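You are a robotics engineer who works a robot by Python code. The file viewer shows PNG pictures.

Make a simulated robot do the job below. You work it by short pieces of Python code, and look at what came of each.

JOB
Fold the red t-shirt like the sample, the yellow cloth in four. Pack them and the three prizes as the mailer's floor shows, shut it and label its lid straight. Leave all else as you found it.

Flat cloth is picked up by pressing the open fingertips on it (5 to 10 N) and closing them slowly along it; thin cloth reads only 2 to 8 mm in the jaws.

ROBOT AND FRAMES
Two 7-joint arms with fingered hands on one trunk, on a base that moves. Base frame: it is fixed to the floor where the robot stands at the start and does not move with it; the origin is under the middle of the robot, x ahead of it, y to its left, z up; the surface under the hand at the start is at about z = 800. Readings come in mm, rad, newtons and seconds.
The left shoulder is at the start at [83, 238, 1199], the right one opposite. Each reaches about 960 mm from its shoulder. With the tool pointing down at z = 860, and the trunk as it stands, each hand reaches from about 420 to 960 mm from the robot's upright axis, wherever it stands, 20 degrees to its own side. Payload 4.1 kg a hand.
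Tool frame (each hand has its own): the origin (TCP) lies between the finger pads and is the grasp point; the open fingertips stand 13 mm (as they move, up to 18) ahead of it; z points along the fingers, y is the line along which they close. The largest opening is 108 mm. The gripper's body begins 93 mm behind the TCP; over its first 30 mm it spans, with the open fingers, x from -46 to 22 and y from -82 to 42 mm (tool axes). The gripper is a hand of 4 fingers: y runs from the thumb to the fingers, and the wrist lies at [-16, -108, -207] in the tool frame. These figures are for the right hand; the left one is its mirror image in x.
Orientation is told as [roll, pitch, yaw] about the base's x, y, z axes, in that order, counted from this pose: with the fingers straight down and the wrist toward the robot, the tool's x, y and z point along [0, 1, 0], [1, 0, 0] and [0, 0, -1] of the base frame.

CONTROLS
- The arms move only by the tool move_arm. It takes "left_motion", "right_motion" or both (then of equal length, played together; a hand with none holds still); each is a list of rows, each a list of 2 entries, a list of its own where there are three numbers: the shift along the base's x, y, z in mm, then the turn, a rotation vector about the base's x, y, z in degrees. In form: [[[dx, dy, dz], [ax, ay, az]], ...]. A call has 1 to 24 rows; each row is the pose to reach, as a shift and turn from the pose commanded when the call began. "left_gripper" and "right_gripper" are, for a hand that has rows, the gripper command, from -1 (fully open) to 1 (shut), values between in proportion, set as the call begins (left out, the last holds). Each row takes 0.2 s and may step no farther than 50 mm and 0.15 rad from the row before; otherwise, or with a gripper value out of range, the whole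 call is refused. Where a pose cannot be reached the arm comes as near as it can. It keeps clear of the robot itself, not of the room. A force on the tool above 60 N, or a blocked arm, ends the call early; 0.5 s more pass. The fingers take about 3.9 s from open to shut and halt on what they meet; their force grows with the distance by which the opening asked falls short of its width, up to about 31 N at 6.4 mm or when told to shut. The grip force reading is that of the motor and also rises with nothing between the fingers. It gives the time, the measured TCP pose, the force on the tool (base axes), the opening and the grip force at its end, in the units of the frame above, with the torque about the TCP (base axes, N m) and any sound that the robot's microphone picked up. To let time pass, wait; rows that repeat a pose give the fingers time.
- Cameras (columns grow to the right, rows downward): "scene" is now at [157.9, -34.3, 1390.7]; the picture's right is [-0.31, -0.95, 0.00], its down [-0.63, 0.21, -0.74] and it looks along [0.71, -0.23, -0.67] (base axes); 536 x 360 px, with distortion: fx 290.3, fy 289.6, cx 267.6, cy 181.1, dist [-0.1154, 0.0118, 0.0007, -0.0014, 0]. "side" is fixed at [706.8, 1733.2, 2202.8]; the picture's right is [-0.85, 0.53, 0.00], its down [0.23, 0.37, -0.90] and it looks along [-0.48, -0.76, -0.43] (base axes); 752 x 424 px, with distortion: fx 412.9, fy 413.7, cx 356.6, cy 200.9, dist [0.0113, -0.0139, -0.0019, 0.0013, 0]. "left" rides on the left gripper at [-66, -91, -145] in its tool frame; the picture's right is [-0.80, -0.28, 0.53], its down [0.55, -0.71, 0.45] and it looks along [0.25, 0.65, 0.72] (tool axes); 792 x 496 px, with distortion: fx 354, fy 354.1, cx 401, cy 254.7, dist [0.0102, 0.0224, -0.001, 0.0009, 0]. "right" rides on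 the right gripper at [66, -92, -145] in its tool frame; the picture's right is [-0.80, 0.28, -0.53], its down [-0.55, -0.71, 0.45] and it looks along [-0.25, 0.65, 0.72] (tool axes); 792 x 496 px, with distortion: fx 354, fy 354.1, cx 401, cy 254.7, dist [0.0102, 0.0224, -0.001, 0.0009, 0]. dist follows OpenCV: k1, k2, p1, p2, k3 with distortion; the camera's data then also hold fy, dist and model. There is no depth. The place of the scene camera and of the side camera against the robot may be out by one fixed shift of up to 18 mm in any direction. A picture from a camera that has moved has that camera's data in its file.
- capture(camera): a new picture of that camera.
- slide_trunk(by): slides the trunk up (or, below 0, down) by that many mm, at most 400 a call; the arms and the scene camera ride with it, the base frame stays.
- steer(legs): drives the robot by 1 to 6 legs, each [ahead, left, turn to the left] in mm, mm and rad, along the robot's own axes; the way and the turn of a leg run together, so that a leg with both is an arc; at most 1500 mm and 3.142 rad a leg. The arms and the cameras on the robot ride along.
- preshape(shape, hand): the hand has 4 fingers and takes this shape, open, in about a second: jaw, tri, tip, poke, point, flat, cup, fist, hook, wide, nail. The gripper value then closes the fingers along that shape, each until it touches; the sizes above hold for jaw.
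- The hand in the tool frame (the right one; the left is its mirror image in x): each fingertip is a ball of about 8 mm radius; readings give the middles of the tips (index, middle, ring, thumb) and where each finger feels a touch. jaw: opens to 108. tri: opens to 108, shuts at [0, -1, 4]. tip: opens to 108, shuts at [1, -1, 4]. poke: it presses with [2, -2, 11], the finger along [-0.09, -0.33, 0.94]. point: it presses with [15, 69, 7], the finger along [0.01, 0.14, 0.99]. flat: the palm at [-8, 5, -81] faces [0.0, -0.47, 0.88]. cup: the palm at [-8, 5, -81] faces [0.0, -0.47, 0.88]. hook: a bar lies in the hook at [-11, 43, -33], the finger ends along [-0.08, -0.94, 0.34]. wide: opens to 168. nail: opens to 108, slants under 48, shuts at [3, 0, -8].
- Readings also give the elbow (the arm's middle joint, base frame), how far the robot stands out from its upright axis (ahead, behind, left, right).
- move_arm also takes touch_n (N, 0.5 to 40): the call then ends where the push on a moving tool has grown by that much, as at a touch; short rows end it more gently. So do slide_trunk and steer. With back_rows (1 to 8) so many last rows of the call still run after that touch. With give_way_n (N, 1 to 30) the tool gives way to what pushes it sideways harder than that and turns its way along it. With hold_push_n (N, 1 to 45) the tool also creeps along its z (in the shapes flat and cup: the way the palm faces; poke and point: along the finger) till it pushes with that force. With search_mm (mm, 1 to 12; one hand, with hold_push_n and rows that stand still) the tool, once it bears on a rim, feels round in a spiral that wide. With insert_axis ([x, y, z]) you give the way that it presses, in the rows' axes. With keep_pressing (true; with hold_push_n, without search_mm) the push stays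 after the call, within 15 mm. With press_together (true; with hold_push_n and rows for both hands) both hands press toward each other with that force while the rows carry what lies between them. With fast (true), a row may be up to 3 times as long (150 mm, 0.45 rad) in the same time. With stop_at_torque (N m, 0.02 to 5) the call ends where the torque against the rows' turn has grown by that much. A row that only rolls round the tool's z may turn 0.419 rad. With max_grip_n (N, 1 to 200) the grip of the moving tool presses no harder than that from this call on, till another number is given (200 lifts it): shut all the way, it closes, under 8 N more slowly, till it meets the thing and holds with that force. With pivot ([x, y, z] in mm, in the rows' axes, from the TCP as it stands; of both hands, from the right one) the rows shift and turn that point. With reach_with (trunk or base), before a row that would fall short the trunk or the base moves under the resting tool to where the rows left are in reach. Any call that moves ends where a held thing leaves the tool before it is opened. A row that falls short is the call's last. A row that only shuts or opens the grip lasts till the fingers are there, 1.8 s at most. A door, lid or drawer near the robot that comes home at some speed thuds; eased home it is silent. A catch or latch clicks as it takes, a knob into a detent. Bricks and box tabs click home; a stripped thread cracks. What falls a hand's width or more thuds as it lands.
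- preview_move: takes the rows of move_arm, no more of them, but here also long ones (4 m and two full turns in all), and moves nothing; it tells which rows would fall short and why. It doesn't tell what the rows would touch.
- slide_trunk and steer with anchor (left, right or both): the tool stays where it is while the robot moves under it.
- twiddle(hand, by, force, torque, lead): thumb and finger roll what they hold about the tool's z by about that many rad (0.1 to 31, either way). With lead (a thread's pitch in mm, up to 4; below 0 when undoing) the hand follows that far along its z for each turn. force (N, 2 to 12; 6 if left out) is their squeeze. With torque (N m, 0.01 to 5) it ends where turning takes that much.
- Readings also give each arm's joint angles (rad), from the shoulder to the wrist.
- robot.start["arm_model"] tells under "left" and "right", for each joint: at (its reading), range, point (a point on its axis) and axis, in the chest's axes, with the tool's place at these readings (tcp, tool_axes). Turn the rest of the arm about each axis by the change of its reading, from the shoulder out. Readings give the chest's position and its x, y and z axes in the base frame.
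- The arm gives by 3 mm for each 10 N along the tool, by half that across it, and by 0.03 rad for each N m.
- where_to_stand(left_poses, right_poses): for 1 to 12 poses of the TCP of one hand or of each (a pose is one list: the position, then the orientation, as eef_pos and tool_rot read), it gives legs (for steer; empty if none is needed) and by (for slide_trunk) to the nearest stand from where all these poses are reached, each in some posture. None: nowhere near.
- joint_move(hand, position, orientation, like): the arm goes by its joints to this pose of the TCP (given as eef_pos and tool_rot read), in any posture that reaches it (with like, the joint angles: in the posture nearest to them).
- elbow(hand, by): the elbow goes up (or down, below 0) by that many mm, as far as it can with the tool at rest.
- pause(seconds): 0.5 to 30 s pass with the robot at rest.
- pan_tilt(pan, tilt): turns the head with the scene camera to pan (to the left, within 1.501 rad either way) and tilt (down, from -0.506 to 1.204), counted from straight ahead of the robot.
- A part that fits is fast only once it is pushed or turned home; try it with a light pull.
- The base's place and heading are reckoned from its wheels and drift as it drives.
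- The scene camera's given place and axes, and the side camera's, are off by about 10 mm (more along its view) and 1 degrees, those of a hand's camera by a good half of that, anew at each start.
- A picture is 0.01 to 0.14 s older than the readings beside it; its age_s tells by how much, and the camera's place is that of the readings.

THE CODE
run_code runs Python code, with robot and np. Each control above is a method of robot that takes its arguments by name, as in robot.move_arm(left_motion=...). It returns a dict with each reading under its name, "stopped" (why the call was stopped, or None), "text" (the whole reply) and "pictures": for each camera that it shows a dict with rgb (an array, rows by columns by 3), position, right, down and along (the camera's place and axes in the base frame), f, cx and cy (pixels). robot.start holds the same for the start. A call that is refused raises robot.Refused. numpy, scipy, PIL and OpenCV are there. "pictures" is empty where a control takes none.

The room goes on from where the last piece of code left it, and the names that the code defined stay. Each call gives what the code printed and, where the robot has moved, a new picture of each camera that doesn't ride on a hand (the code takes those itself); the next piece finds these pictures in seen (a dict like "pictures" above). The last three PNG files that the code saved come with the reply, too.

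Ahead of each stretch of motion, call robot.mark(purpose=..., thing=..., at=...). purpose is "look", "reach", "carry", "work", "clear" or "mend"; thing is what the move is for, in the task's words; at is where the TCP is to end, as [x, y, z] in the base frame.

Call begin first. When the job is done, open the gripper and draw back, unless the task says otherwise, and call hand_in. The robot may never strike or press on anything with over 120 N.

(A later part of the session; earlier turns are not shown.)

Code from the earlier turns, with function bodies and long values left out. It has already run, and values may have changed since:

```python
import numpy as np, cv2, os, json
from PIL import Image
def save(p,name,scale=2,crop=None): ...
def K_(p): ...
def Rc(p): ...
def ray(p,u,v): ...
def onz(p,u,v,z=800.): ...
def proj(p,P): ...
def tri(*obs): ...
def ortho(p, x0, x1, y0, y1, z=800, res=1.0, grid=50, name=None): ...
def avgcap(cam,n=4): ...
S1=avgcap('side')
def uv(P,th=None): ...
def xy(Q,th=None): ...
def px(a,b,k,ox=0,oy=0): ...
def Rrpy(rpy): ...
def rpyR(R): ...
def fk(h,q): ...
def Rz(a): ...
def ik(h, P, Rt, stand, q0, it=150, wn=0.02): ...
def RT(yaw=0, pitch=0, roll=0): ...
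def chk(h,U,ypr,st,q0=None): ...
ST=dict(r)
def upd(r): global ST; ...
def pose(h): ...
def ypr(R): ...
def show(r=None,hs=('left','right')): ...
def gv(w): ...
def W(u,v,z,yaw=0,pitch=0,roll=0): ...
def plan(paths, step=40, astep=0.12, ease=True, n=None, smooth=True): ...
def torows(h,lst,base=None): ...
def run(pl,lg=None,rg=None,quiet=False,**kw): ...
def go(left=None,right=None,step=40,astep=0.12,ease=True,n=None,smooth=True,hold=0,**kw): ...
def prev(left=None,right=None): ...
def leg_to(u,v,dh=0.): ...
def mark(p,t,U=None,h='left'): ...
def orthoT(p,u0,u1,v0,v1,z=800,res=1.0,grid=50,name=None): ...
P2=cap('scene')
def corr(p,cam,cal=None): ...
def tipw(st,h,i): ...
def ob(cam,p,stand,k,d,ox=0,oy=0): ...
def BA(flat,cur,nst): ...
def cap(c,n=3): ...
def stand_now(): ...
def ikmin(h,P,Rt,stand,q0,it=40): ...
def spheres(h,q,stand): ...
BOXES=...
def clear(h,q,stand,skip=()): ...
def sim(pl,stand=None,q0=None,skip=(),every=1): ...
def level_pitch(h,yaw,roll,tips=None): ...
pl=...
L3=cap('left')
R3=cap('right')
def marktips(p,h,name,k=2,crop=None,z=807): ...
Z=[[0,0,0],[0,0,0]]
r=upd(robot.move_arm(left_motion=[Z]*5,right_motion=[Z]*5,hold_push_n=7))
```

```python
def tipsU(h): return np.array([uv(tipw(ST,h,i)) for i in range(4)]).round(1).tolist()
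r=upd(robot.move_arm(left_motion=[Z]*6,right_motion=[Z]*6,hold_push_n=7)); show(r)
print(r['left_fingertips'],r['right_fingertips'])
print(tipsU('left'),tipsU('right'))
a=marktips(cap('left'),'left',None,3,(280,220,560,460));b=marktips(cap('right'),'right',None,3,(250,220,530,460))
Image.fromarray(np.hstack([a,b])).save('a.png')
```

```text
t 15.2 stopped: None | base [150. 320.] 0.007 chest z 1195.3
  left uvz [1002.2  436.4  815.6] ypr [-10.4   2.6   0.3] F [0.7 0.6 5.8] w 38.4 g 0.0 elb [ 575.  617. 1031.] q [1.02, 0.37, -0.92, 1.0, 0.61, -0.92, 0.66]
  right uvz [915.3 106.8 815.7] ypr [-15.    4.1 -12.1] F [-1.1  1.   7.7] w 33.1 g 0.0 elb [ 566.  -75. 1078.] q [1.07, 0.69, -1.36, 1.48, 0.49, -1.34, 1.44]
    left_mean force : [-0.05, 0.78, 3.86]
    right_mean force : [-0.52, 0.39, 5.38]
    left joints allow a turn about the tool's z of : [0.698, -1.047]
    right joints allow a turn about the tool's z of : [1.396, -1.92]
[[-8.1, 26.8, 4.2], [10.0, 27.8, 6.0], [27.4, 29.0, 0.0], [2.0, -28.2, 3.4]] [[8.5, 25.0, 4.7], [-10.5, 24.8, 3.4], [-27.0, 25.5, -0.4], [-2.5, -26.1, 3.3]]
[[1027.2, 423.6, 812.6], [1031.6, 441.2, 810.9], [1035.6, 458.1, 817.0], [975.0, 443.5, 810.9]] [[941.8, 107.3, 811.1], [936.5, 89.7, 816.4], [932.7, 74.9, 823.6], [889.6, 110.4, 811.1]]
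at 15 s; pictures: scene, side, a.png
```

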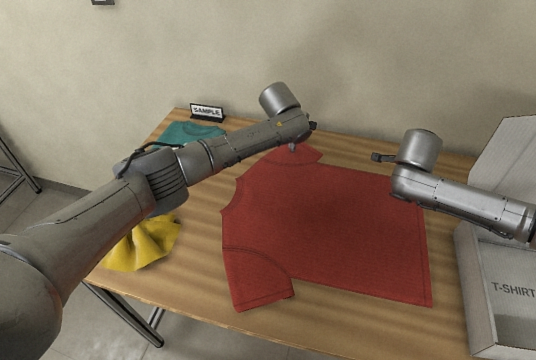

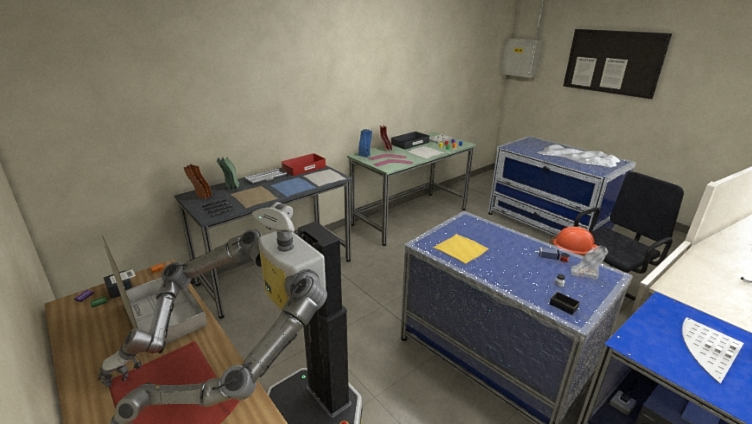

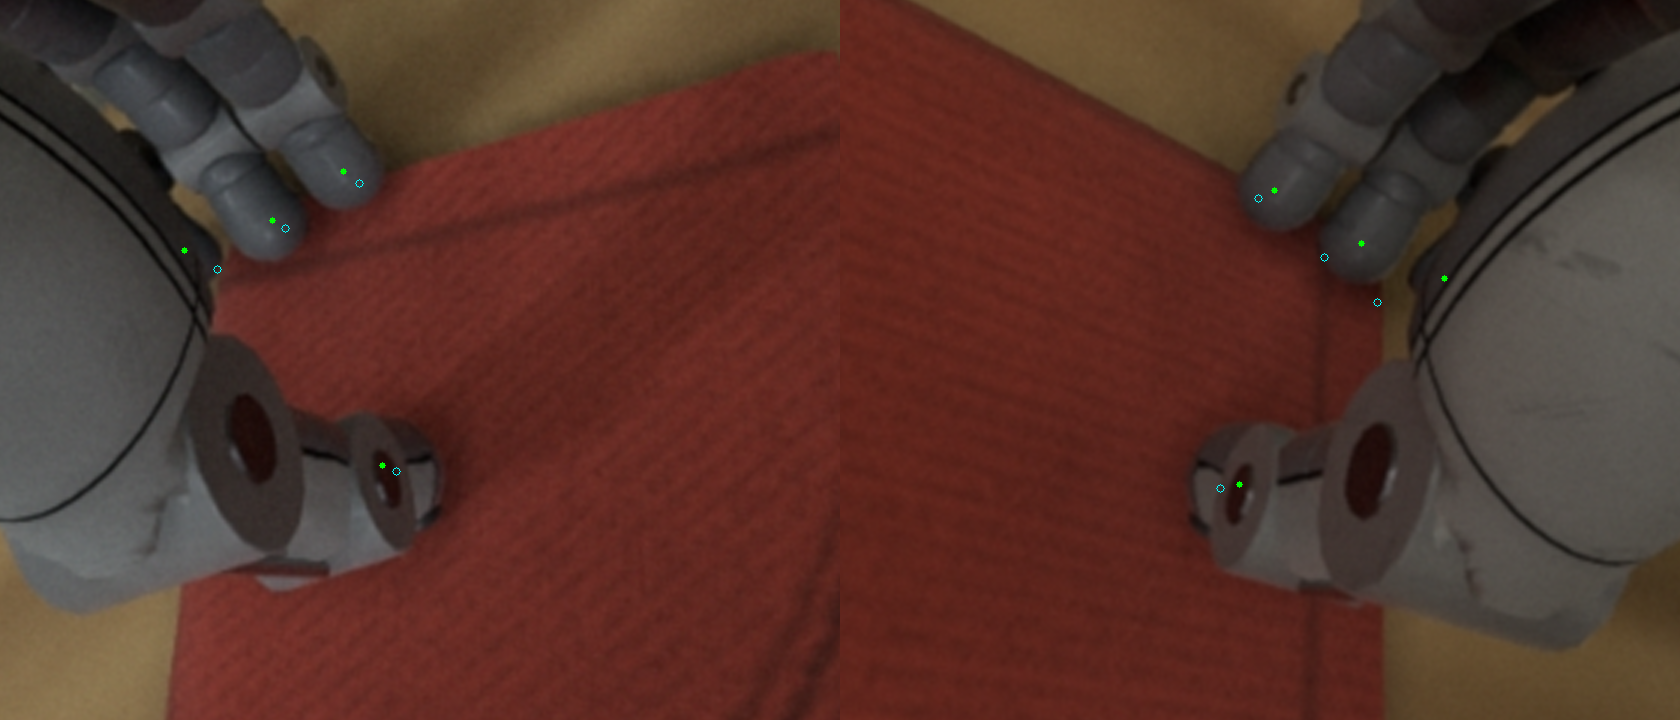

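```python
def pinchrows(h,d,n=7,hold=3):
    P_,R_=pose(h); y=R_[:,1].copy(); y[2]=0; y/=np.linalg.norm(y)
    return [[(y*d*min(1,(i+1)/n)).round(2).tolist(),[0,0,0]] for i in range(n+hold)]
def hands(name='a.png',k=3):
    a=cap('left')['rgb'][200:480,240:560];b=cap('right')['rgb'][200:480,230:550]
    save(np.hstack([a,b]),name,2.6)
mark('work','red t-shirt: pinch the far edge',[986,439,816])
r=upd(robot.move_arm(left_motion=pinchrows('left',-15),right_motion=pinchrows('right',-11),left_gripper=1,right_gripper=1,hold_push_n=7)); show(r)
print(r['left_fingertips'],r['right_fingertips'])
hands()
save(cap('side'),'c.png',6,(30,290,290,424))
```

```text
t 17.8 stopped: None | base [150. 320.] 0.007 chest z 1195.2
  left uvz [988.  438.6 815.7] ypr [-10.4   2.9   0.2] F [0.5 0.7 6.4] w 0.0 g 31.3 elb [ 568.  632. 1021.] q [0.98, 0.4, -0.91, 1.1, 0.57, -0.96, 0.69]
  right uvz [904.2 109.4 815.8] ypr [-15.    4.3 -12. ] F [-0.5  0.1  7.1] w 0.0 g 30.5 elb [ 563.  -80. 1075.] q [1.05, 0.7, -1.36, 1.53, 0.47, -1.36, 1.46]
    left_mean force : [0.76, 0.36, 7.37]
    right_mean force : [-0.25, 0.27, 7.21]
    left joints allow a turn about the tool's z of : [0.873, -1.222]
    right joints allow a turn about the tool's z of : [1.571, -2.094]
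[[-8.3, 5.0, 5.7], [9.6, 2.7, 7.0], [26.2, 0.9, 0.9], [-1.0, -6.3, 3.4]] [[10.2, 3.0, 4.6], [-11.4, -9.1, -0.6], [-26.3, 0.3, -0.1], [3.0, -1.4, 0.9]]
at 18 s; pictures: scene, side, a.png, c.png
```

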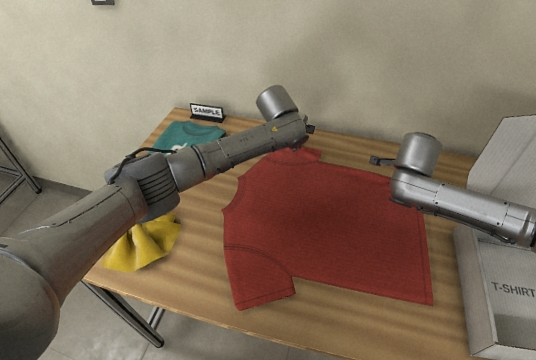

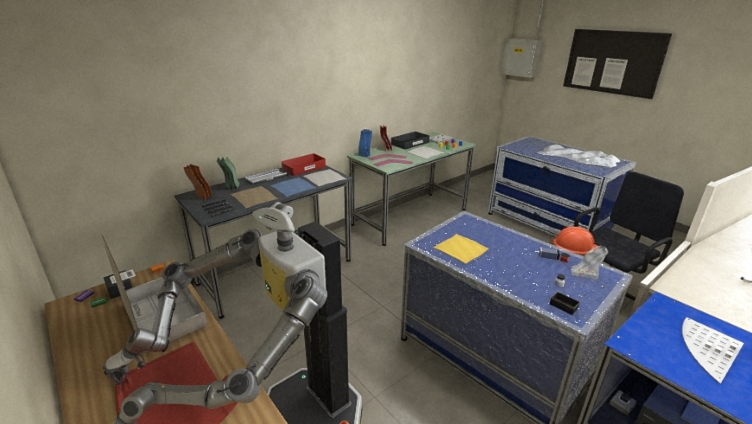

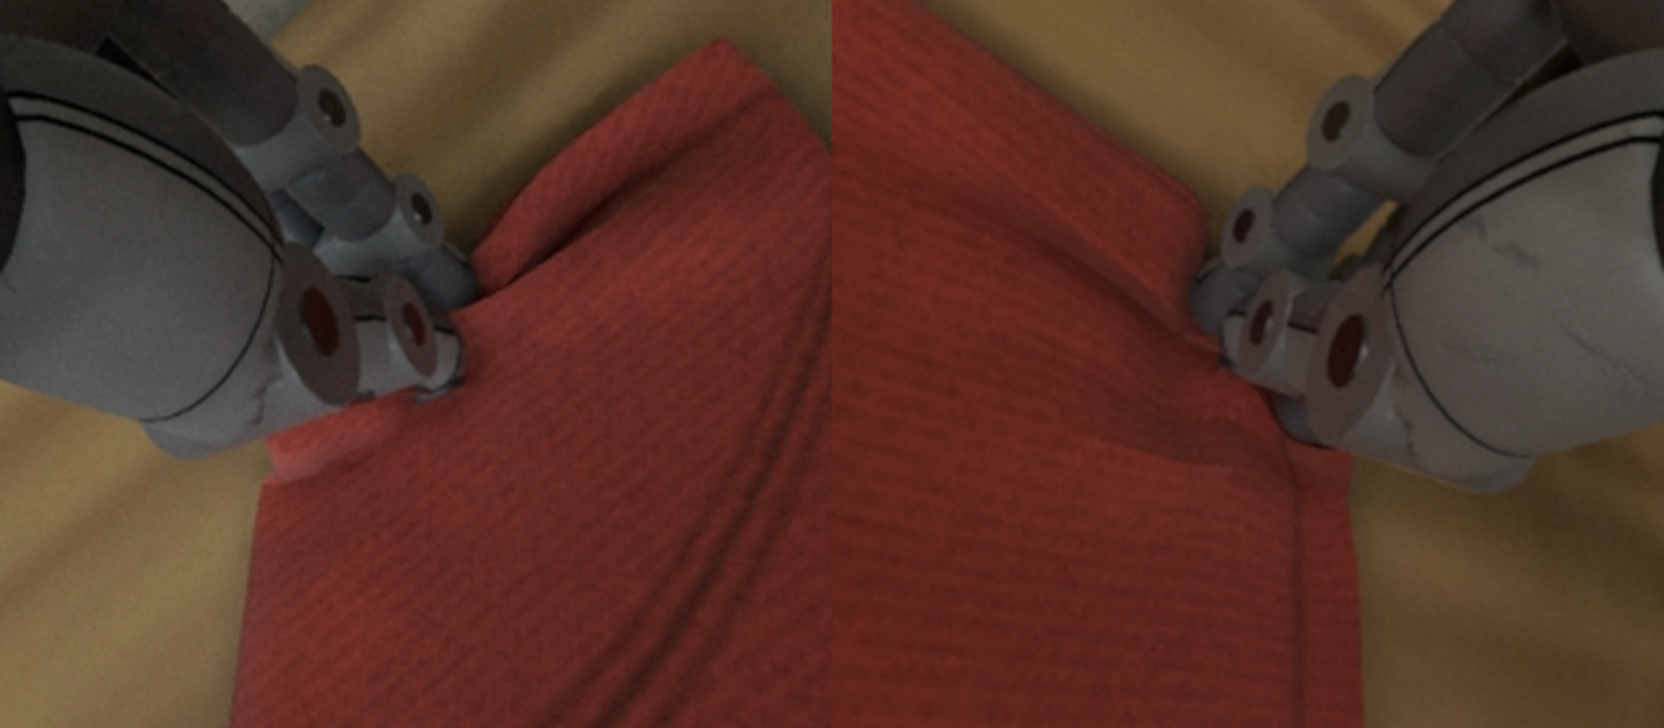

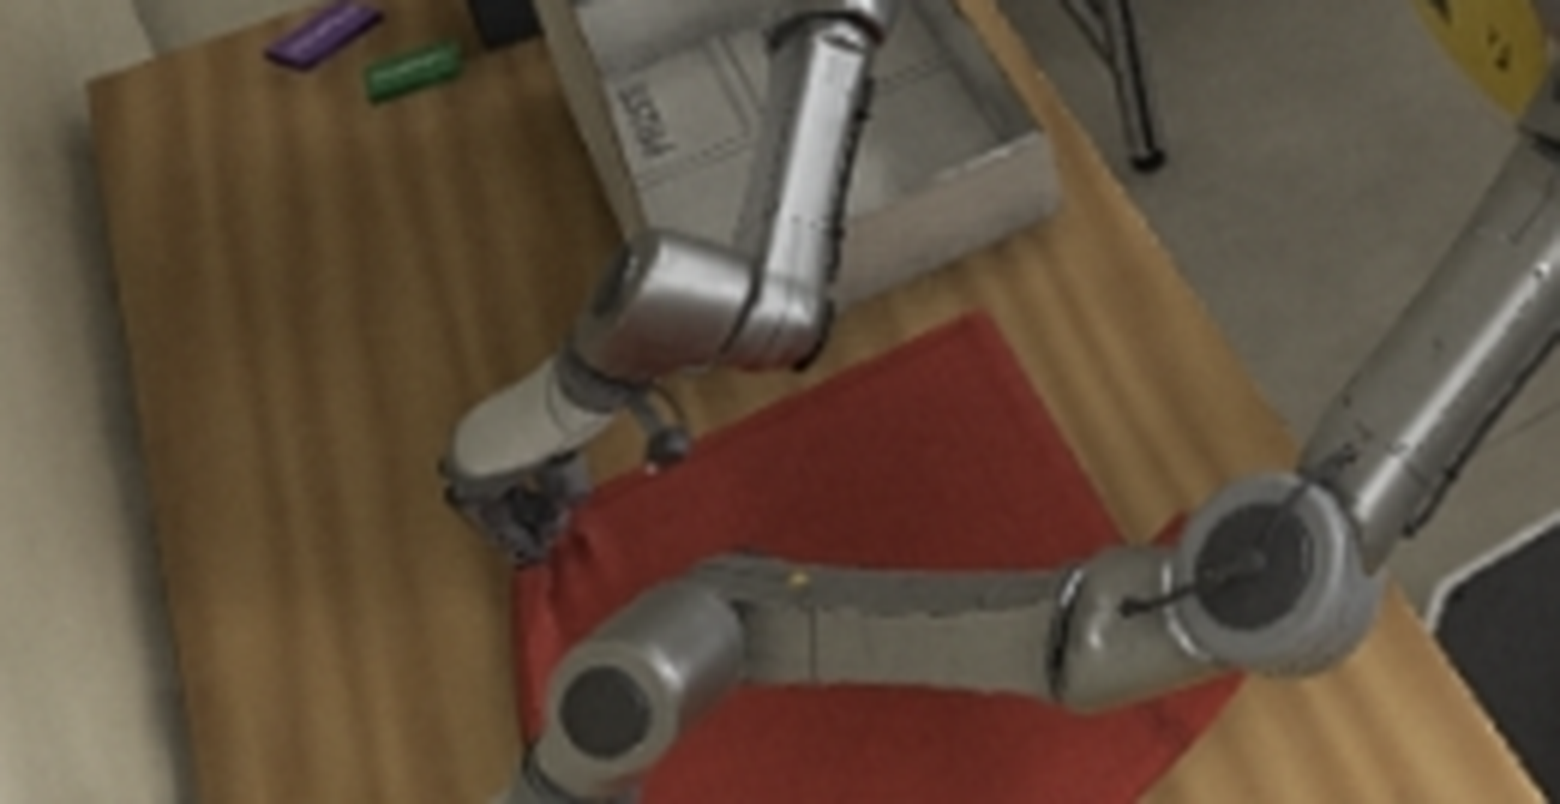

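```python
def view(name='a.png',z=805,box=(420,1120,-20,760),res=0.8):
    p=cap('scene'); orthoT(p,*box,z,res,50,name); return p
def side(name='c.png',crop=(30,270,290,424),k=6): 
    p=cap('side'); save(p,name,k,crop); return p
def hand2(name='b.png',k=1.2):
    a=cap('left');b=cap('right'); save(np.hstack([a['rgb'],b['rgb']]),name,k); return a,b
pl=plan({'left':[W(965,439,850,-9,8),W(915,439,890,-5,15),W(865,439,905,0,22)],'right':[W(898,110,832,-14,8,-12),W(882,110,847,-10,15,-10),W(865,110,856,-5,22,-8)]},step=22)
sim(pl)
mark('work','red t-shirt: fold the far side in',[865,439,905])
r=run(pl)
hand2();side()
save(cap('scene'),'a.png',4,(180,60,536,330))
```

```text
left rows 9 maxerr 0 q [0.69, 0.54, -0.86, 1.84, -0.02, -1.3, 1.13] elb [487. 708. 955.] {'table': (70, 'hand', 0)}
right rows 9 maxerr 0 q [0.93, 0.87, -1.39, 1.82, 0.03, -1.28, 1.63] elb [ 516. -146. 1069.] {'table': (66, 'hand', 0), 'mailer': (66, 'fore', 8), 'lid': (79, 'hand', 8), 'wings': (4, 'hand', 8)}
t 20.2 stopped: None | base [150. 320.] 0.007 chest z 1194.5
  left uvz [864.6 439.6 901.4] ypr [ 0.3 21.8 -0.2] F [1.9 1.1 0.5] w 0.0 g 30.9 elb [484. 708. 949.] q [0.67, 0.53, -0.85, 1.86, -0.03, -1.31, 1.12]
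  right uvz [865.  109.9 852.6] ypr [-4.9 21.6 -7.8] F [ 1.4 -1.4  0.7] w 0.0 g 2.9 elb [ 515. -148. 1071.] q [0.93, 0.88, -1.39, 1.84, 0.03, -1.28, 1.64]
    left joints allow a turn about the tool's z of : [4.538, -1.745]
    right joints allow a turn about the tool's z of : [1.222, -6.283]
at 22 s; pictures: scene, side, b.png, c.png, a.png
```

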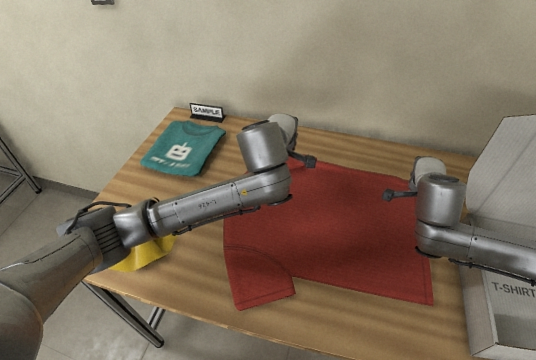

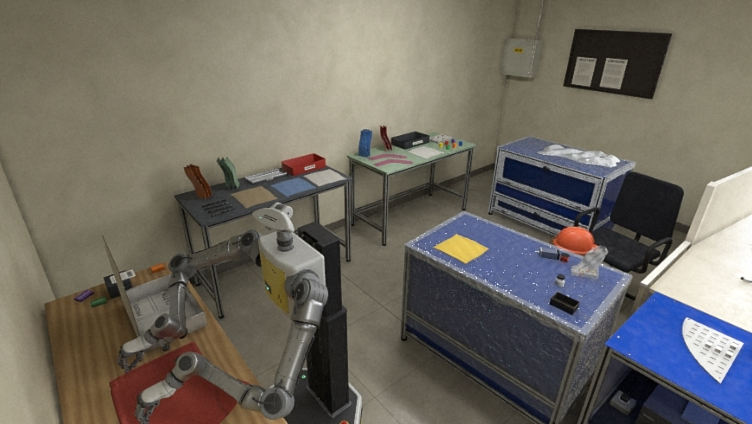

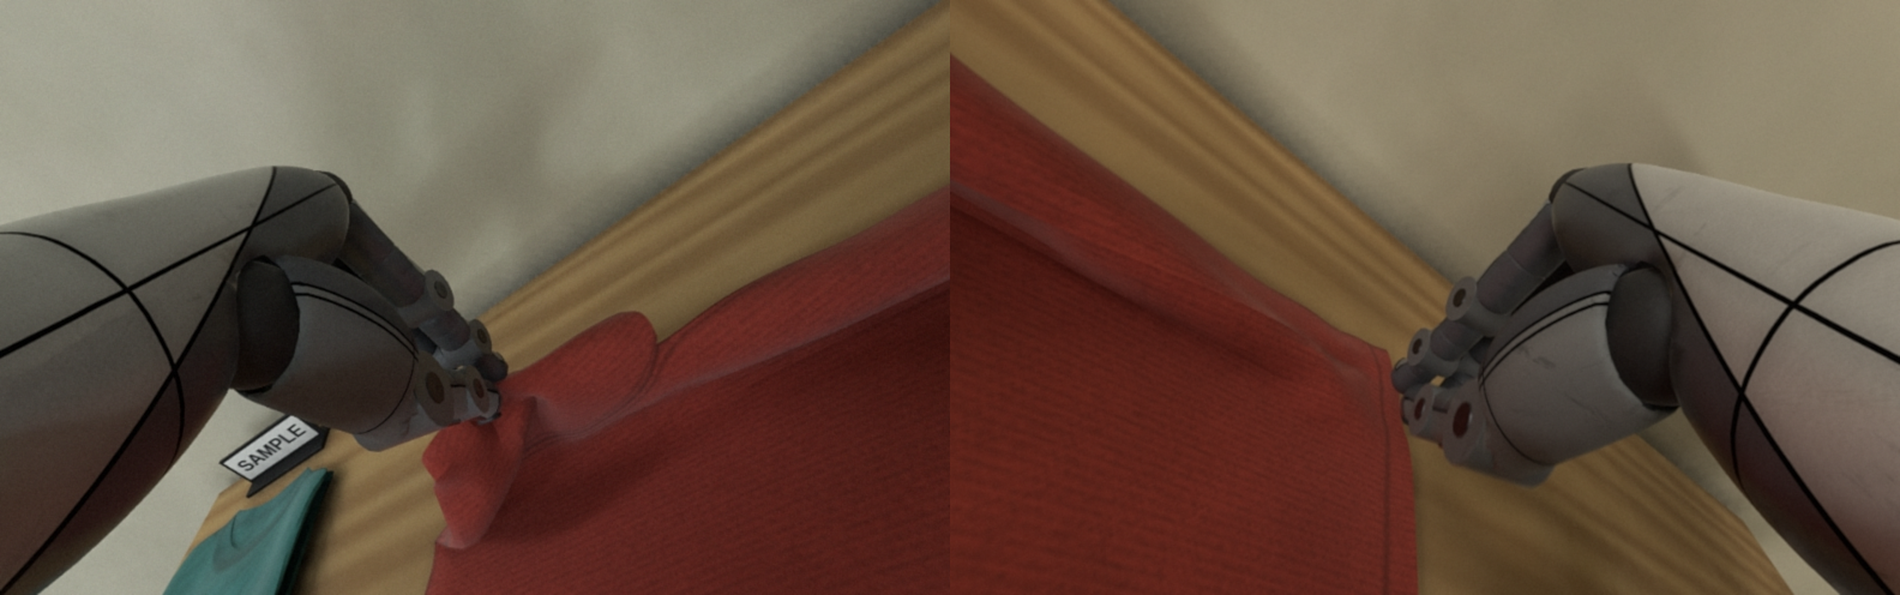

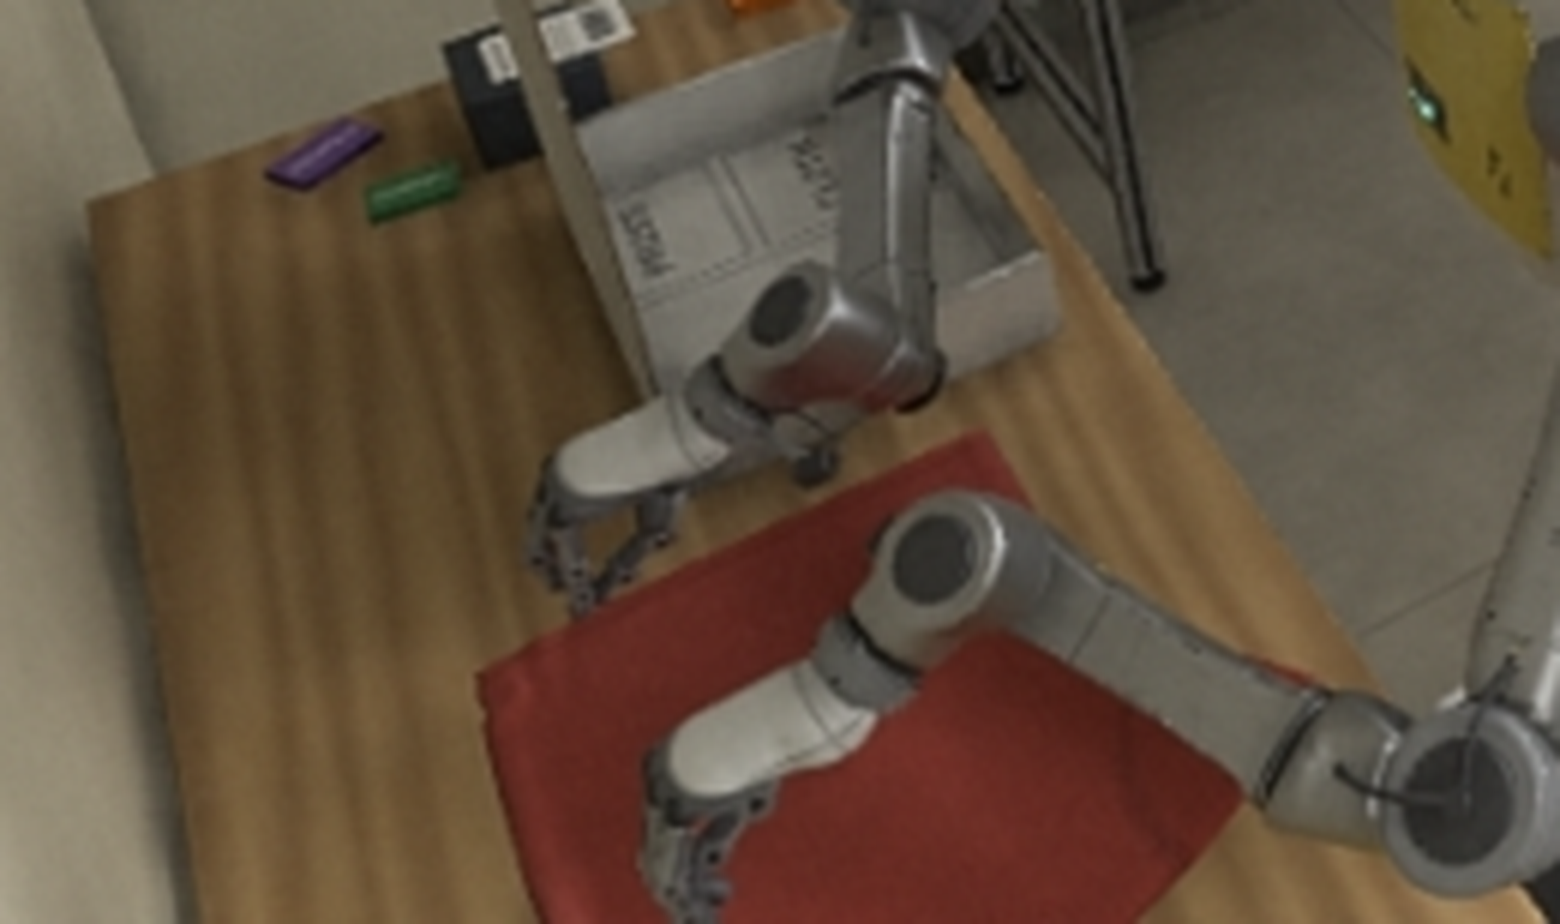

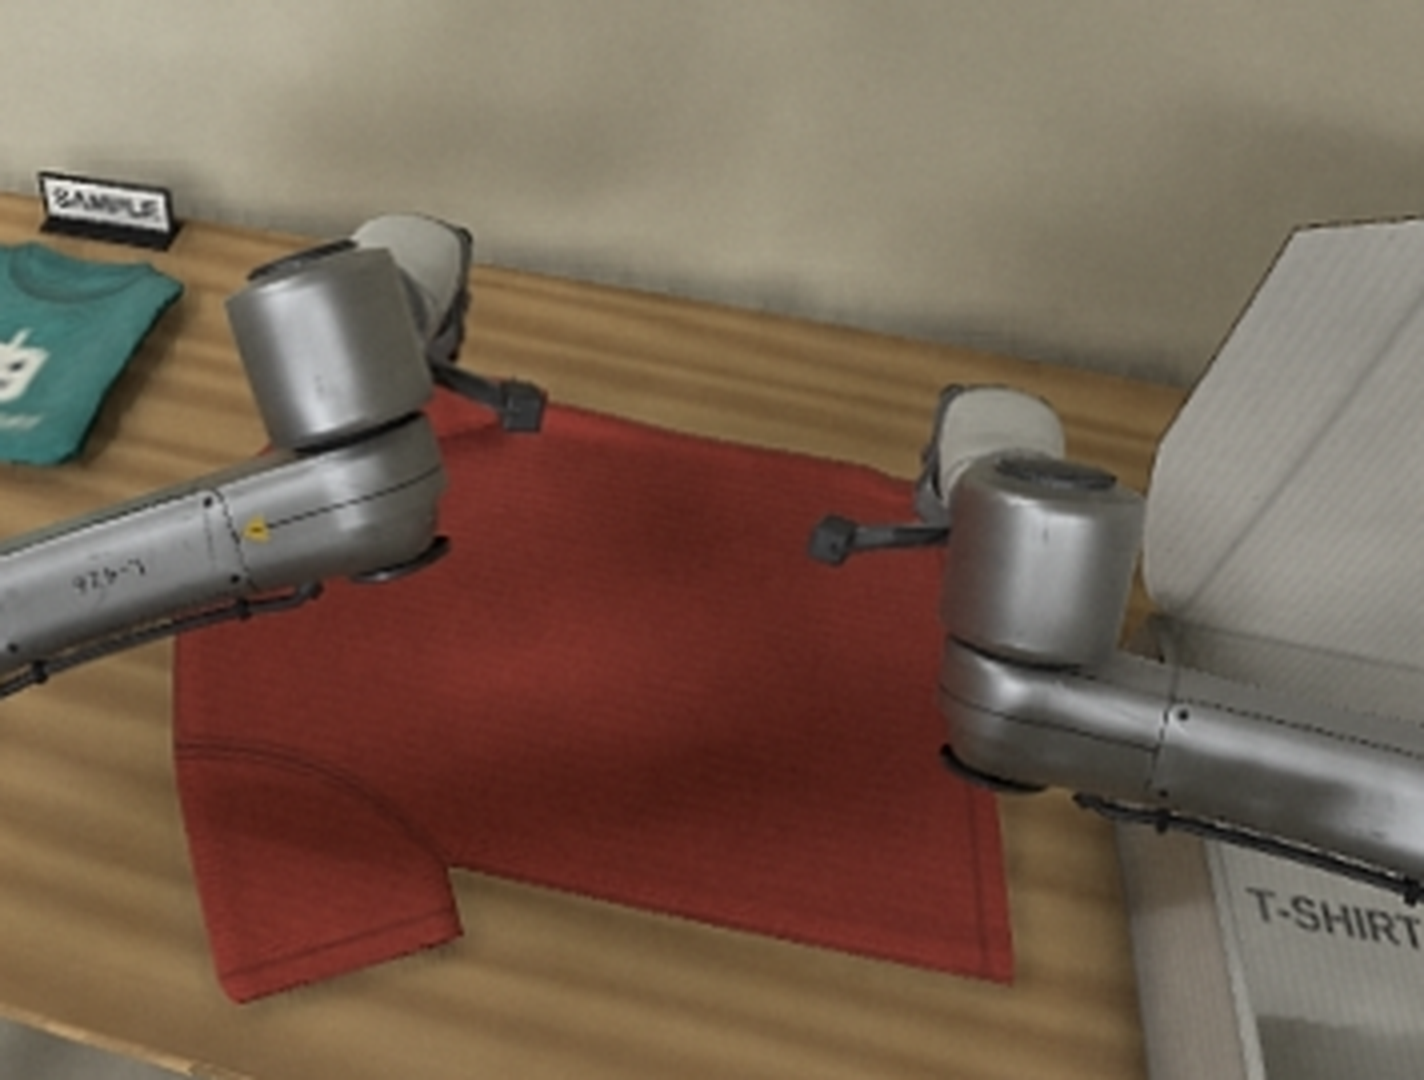

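```python
L4=cap('left');R4=cap('right');P4=cap('scene');ST4=dict(ST)
print(ST['right_fingertips'],ST['left_fingertips'])
orthoT(R4,780,1060,20,420,804,0.45,25,'a.png')
save(L4,'b.png',4,(300,200,700,496))
S4=cap('side')
a=np.hstack([S1['rgb'][225:370,85:175],S4['rgb'][225:370,85:175]]);save(a,'c.png',7)
print(uv(onz(P4,*px(1014,984,4,180,60),804)),uv(onz(corr(P2,'scene'),*px(1299,922,3),804)))
```

```text
[[9.6, 4.5, 4.9], [-10.8, -1.1, 2.0], [-27.2, 4.9, 0.7], [1.9, -4.1, 0.7]] [[-8.3, 5.0, 5.7], [9.0, 1.8, 4.8], [27.0, 0.8, -0.5], [-1.1, -6.8, 3.8]]
[588.4  70.4 804. ] [585.3  71.2 804. ]
at 22 s; pictures: a.png, b.png, c.png
```

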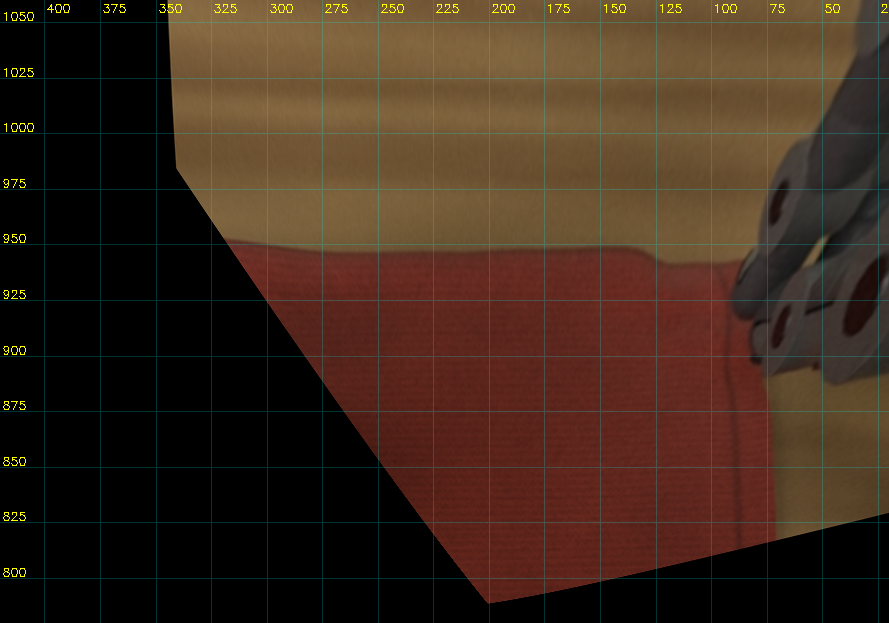

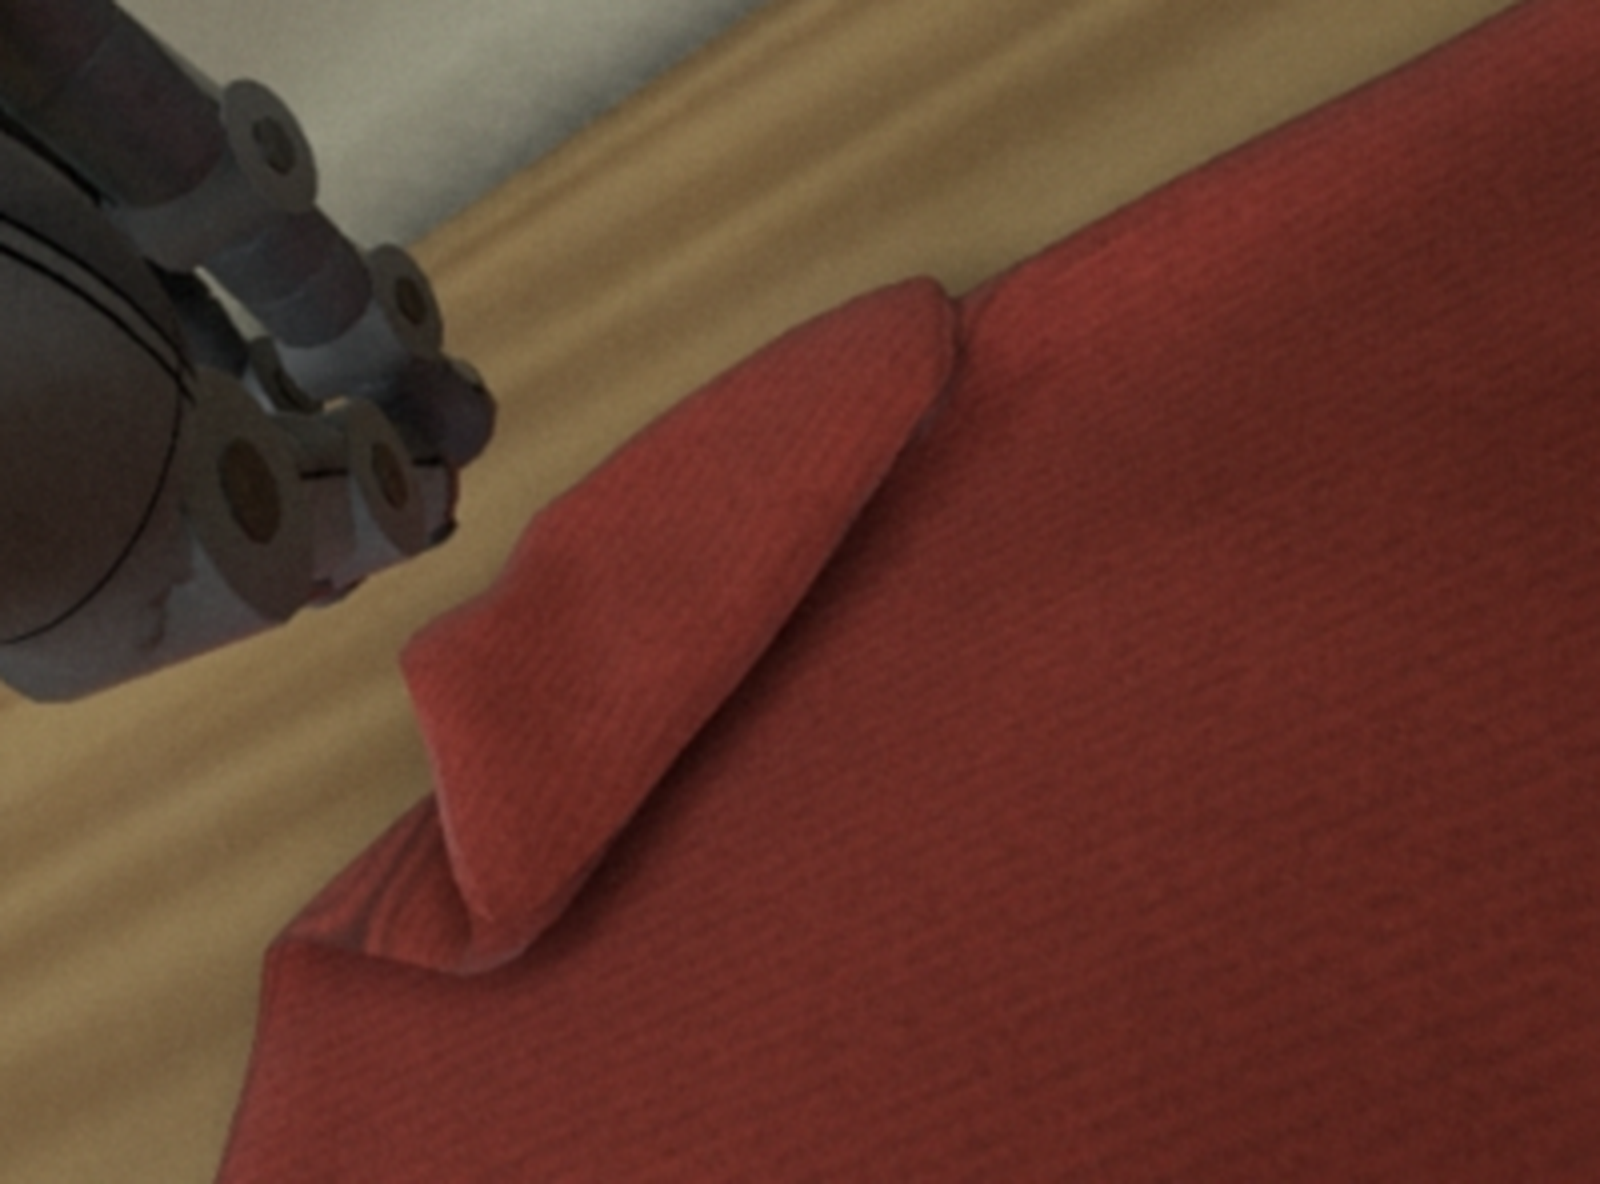

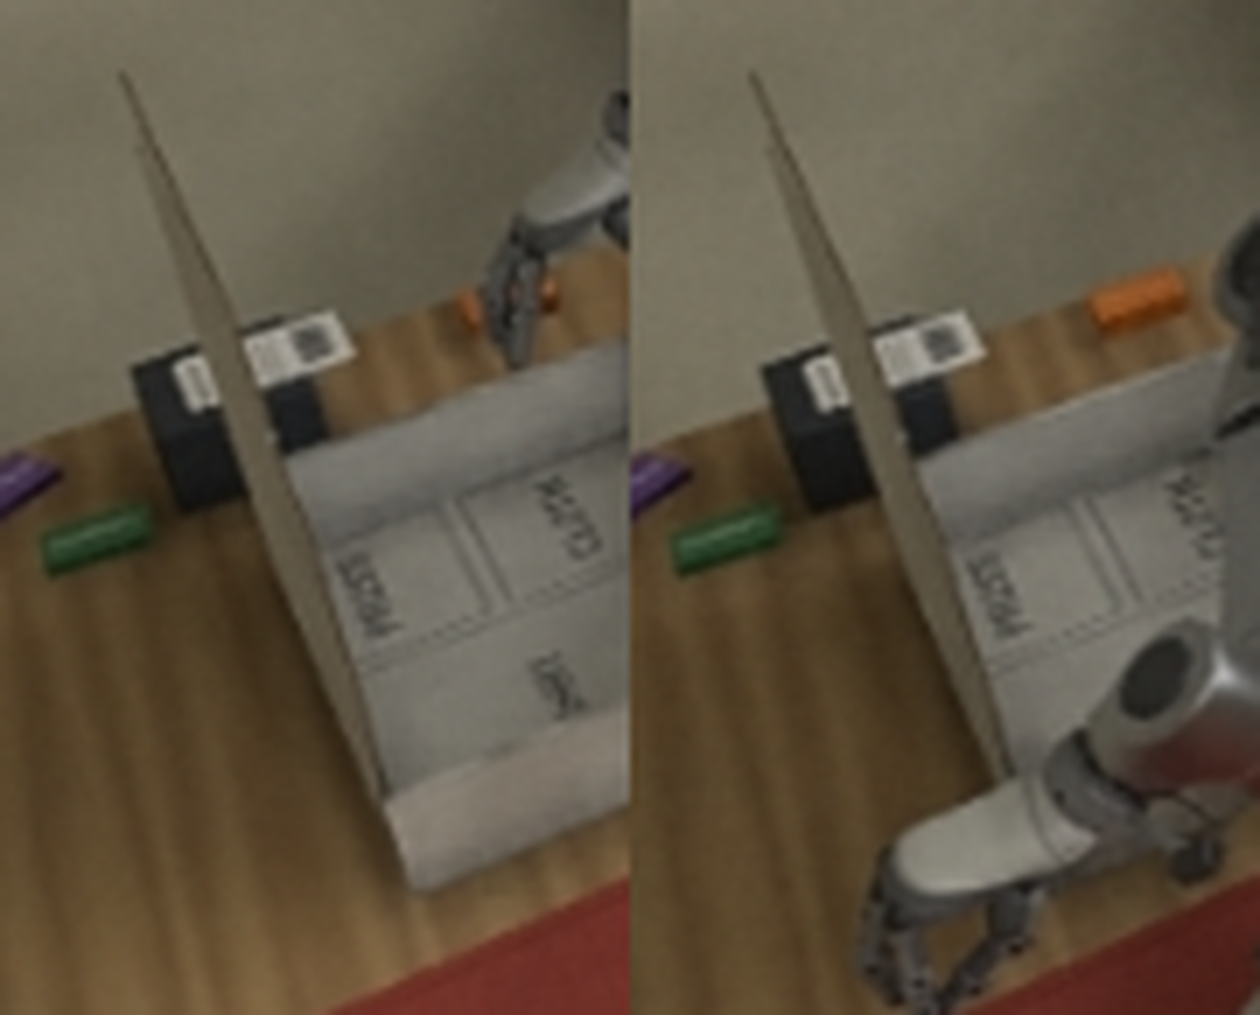

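```python
L5=cap('left',4)
orthoT(L5,760,1040,250,620,810,0.3,25,'a.png')
im=L5['rgb'].astype(np.float32); im=np.clip((im/255)**0.7*300,0,255).astype(np.uint8)
save(im,'b.png',6,(350,250,570,470))
print(ST['text'])
```

```text
t: 20.2
left_eef_pos: [816.4, 523.7, 901.4]
left_tool_rot: [-0.004, -0.38, 0.106]
left_contact_force: [1.8, 1.3, 0.5]
left_torque: [-0.1, 0.19, -0.06]
left_gripper_width: 0.0
left_grasp_force: 30.9
left_shape: jaw
left_fingertips: [[-8.3, 5.0, 5.7], [9.0, 1.8, 4.8], [27.0, 0.8, -0.5], [-1.1, -6.8, 3.8]]
left_joint angles: [0.672, 0.534, -0.846, 1.855, -0.033, -1.314, 1.124]
left_elbow: [411.0, 753.0, 949.0]
right_eef_pos: [849.7, 195.7, 852.6]
right_tool_rot: [-0.136, -0.377, 0.014]
right_contact_force: [1.5, -1.3, 0.7]
right_torque: [0.48, 0.59, -0.11]
right_gripper_width: 0.0
right_grasp_force: 2.9
right_shape: jaw
right_fingertips: [[9.6, 4.5, 4.9], [-10.8, -1.1, 2.0], [-27.2, 4.9, 0.7], [1.9, -4.1, 0.7]]
right_joint angles: [0.932, 0.885, -1.393, 1.845, 0.03, -1.285, 1.635]
right_elbow: [527.0, -96.0, 1071.0]
left joints allow a turn about the tool's z of: [4.538, -1.745]
right joints allow a turn about the tool's z of: [1.222, -6.283]
trunk travel left (down, up): [-702.0, 238.0]
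robot x, y, heading: [117.5, 332.9, 0.107]
stands out: [750.0, 290.0, 460.0, 540.0]
chest position: [123.9, 335.1, 1194.5]
chest axes: [[0.9944, 0.1053, -0.0045], [-0.1053, 0.9944, 0.0005], [0.0045, 0.0, 1.0]]
head pan, tilt: [0.25, 0.799]
at 22 s; pictures: a.png, b.png
```

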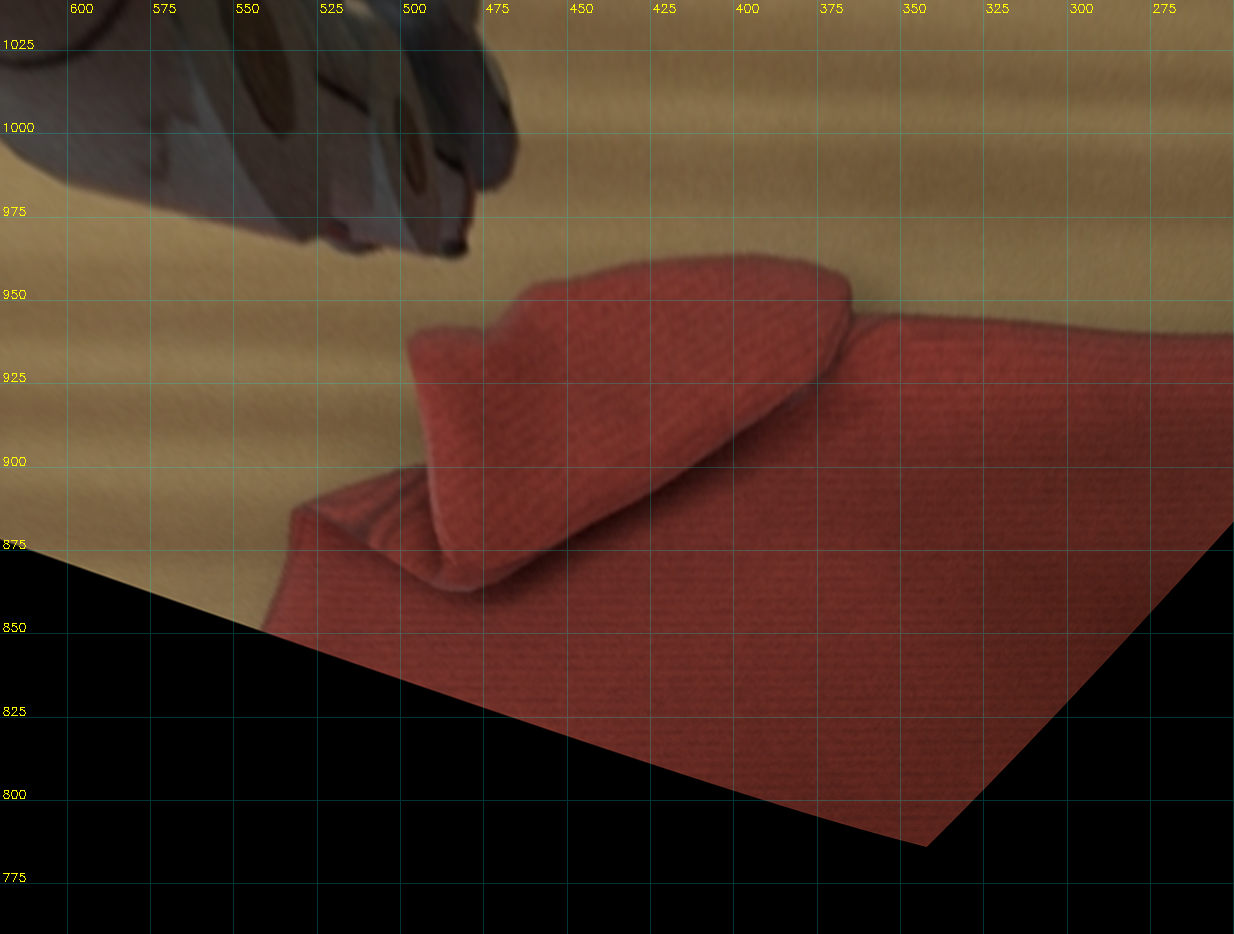

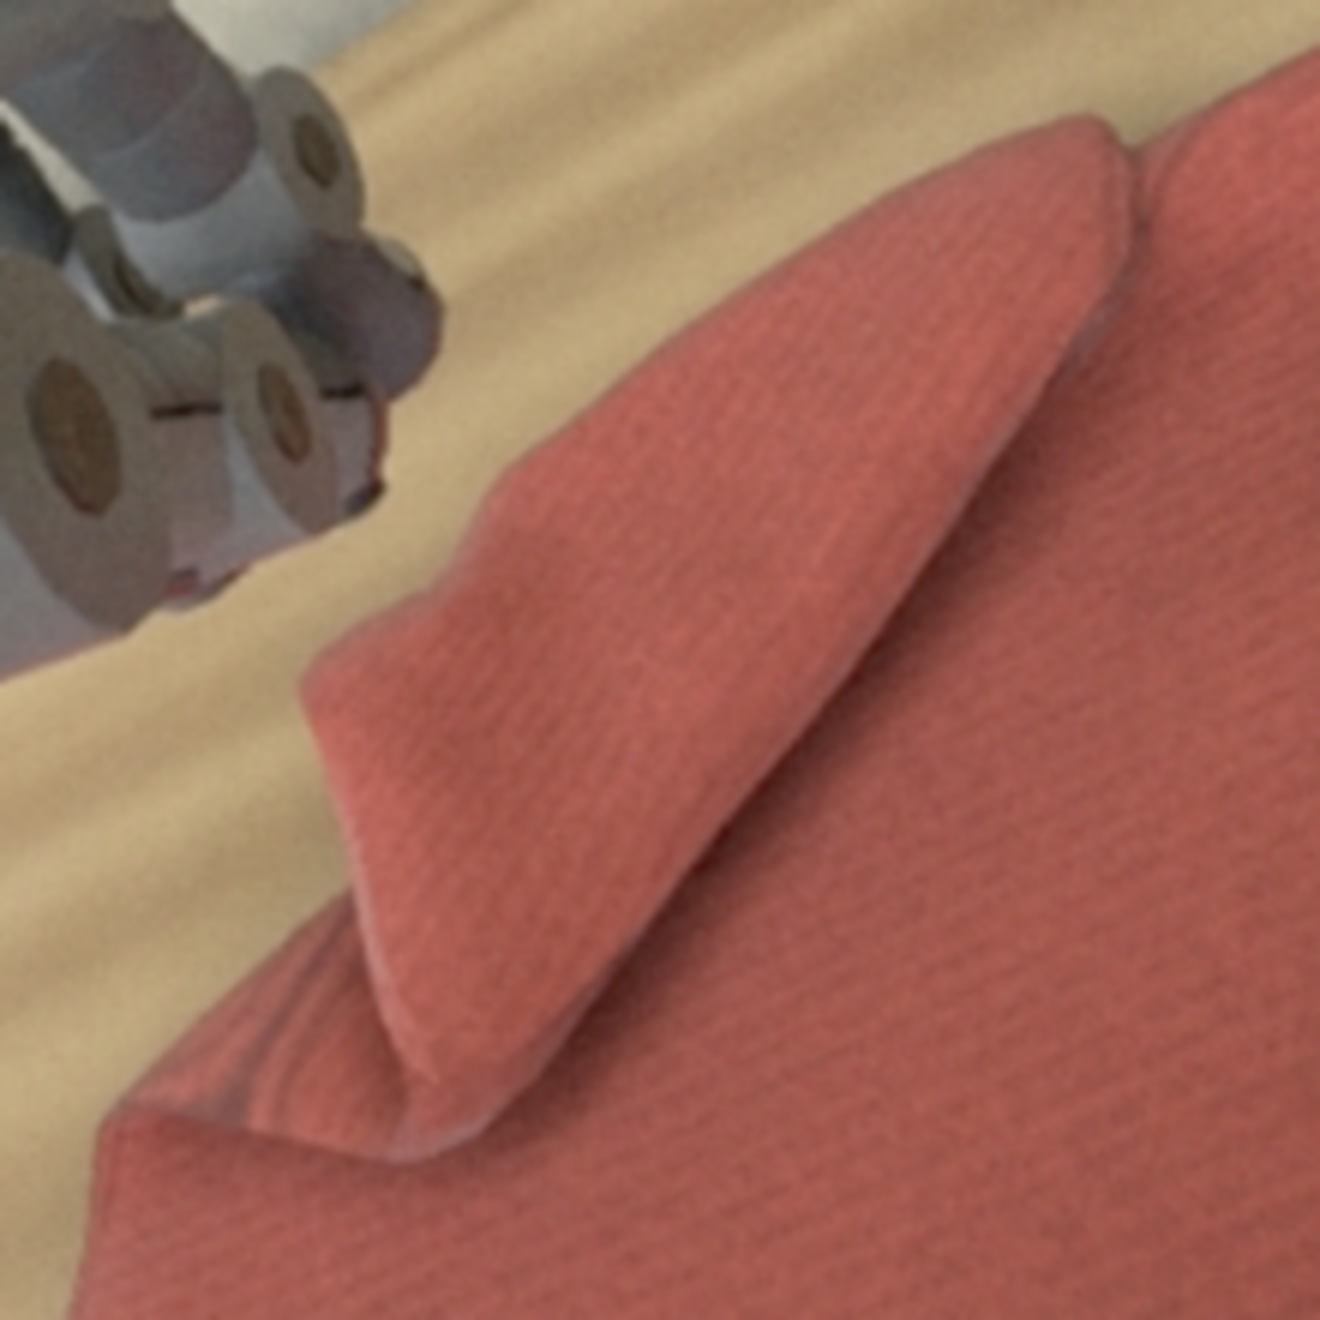

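```python
r=upd(robot.pause(seconds=0.5)); show(r); print(r['left_fingertips'],r['right_fingertips'])
R5=cap('right'); P5=cap('scene'); S5=cap('side')
save(R5,'a.png',2)
save(S5,'b.png',10,(90,360,200,424))
save(P5,'c.png',9,(130,90,350,200))
```

```text
t 22.6 stopped: None | base [150. 320.] 0.007 chest z 1194.5
  left uvz [864.5 440.  901.8] ypr [ 0.3 21.8 -0.2] F [ 1.  -1.1  2.4] w 0.0 g 3.4 elb [485. 708. 949.] q [0.67, 0.53, -0.84, 1.86, -0.03, -1.31, 1.12]
  right uvz [864.9 109.9 852.8] ypr [-4.9 21.6 -7.8] F [ 1.3 -1.1  0.8] w 0.0 g 2.7 elb [ 515. -148. 1071.] q [0.93, 0.88, -1.39, 1.84, 0.03, -1.28, 1.63]
    left_mean force : [1.07, -1.09, 2.4]
    right_mean force : [1.36, -1.05, 0.75]
[[-9.7, 6.5, 6.2], [11.4, -0.7, 2.3], [27.1, 4.5, 1.3], [-1.8, -2.0, 1.1]] [[9.3, 3.5, 4.1], [-10.4, 3.0, 4.4], [-27.2, 4.9, 0.7], [2.4, -6.0, 1.1]]
at 23 s; pictures: scene, side, a.png, b.png, c.png
```

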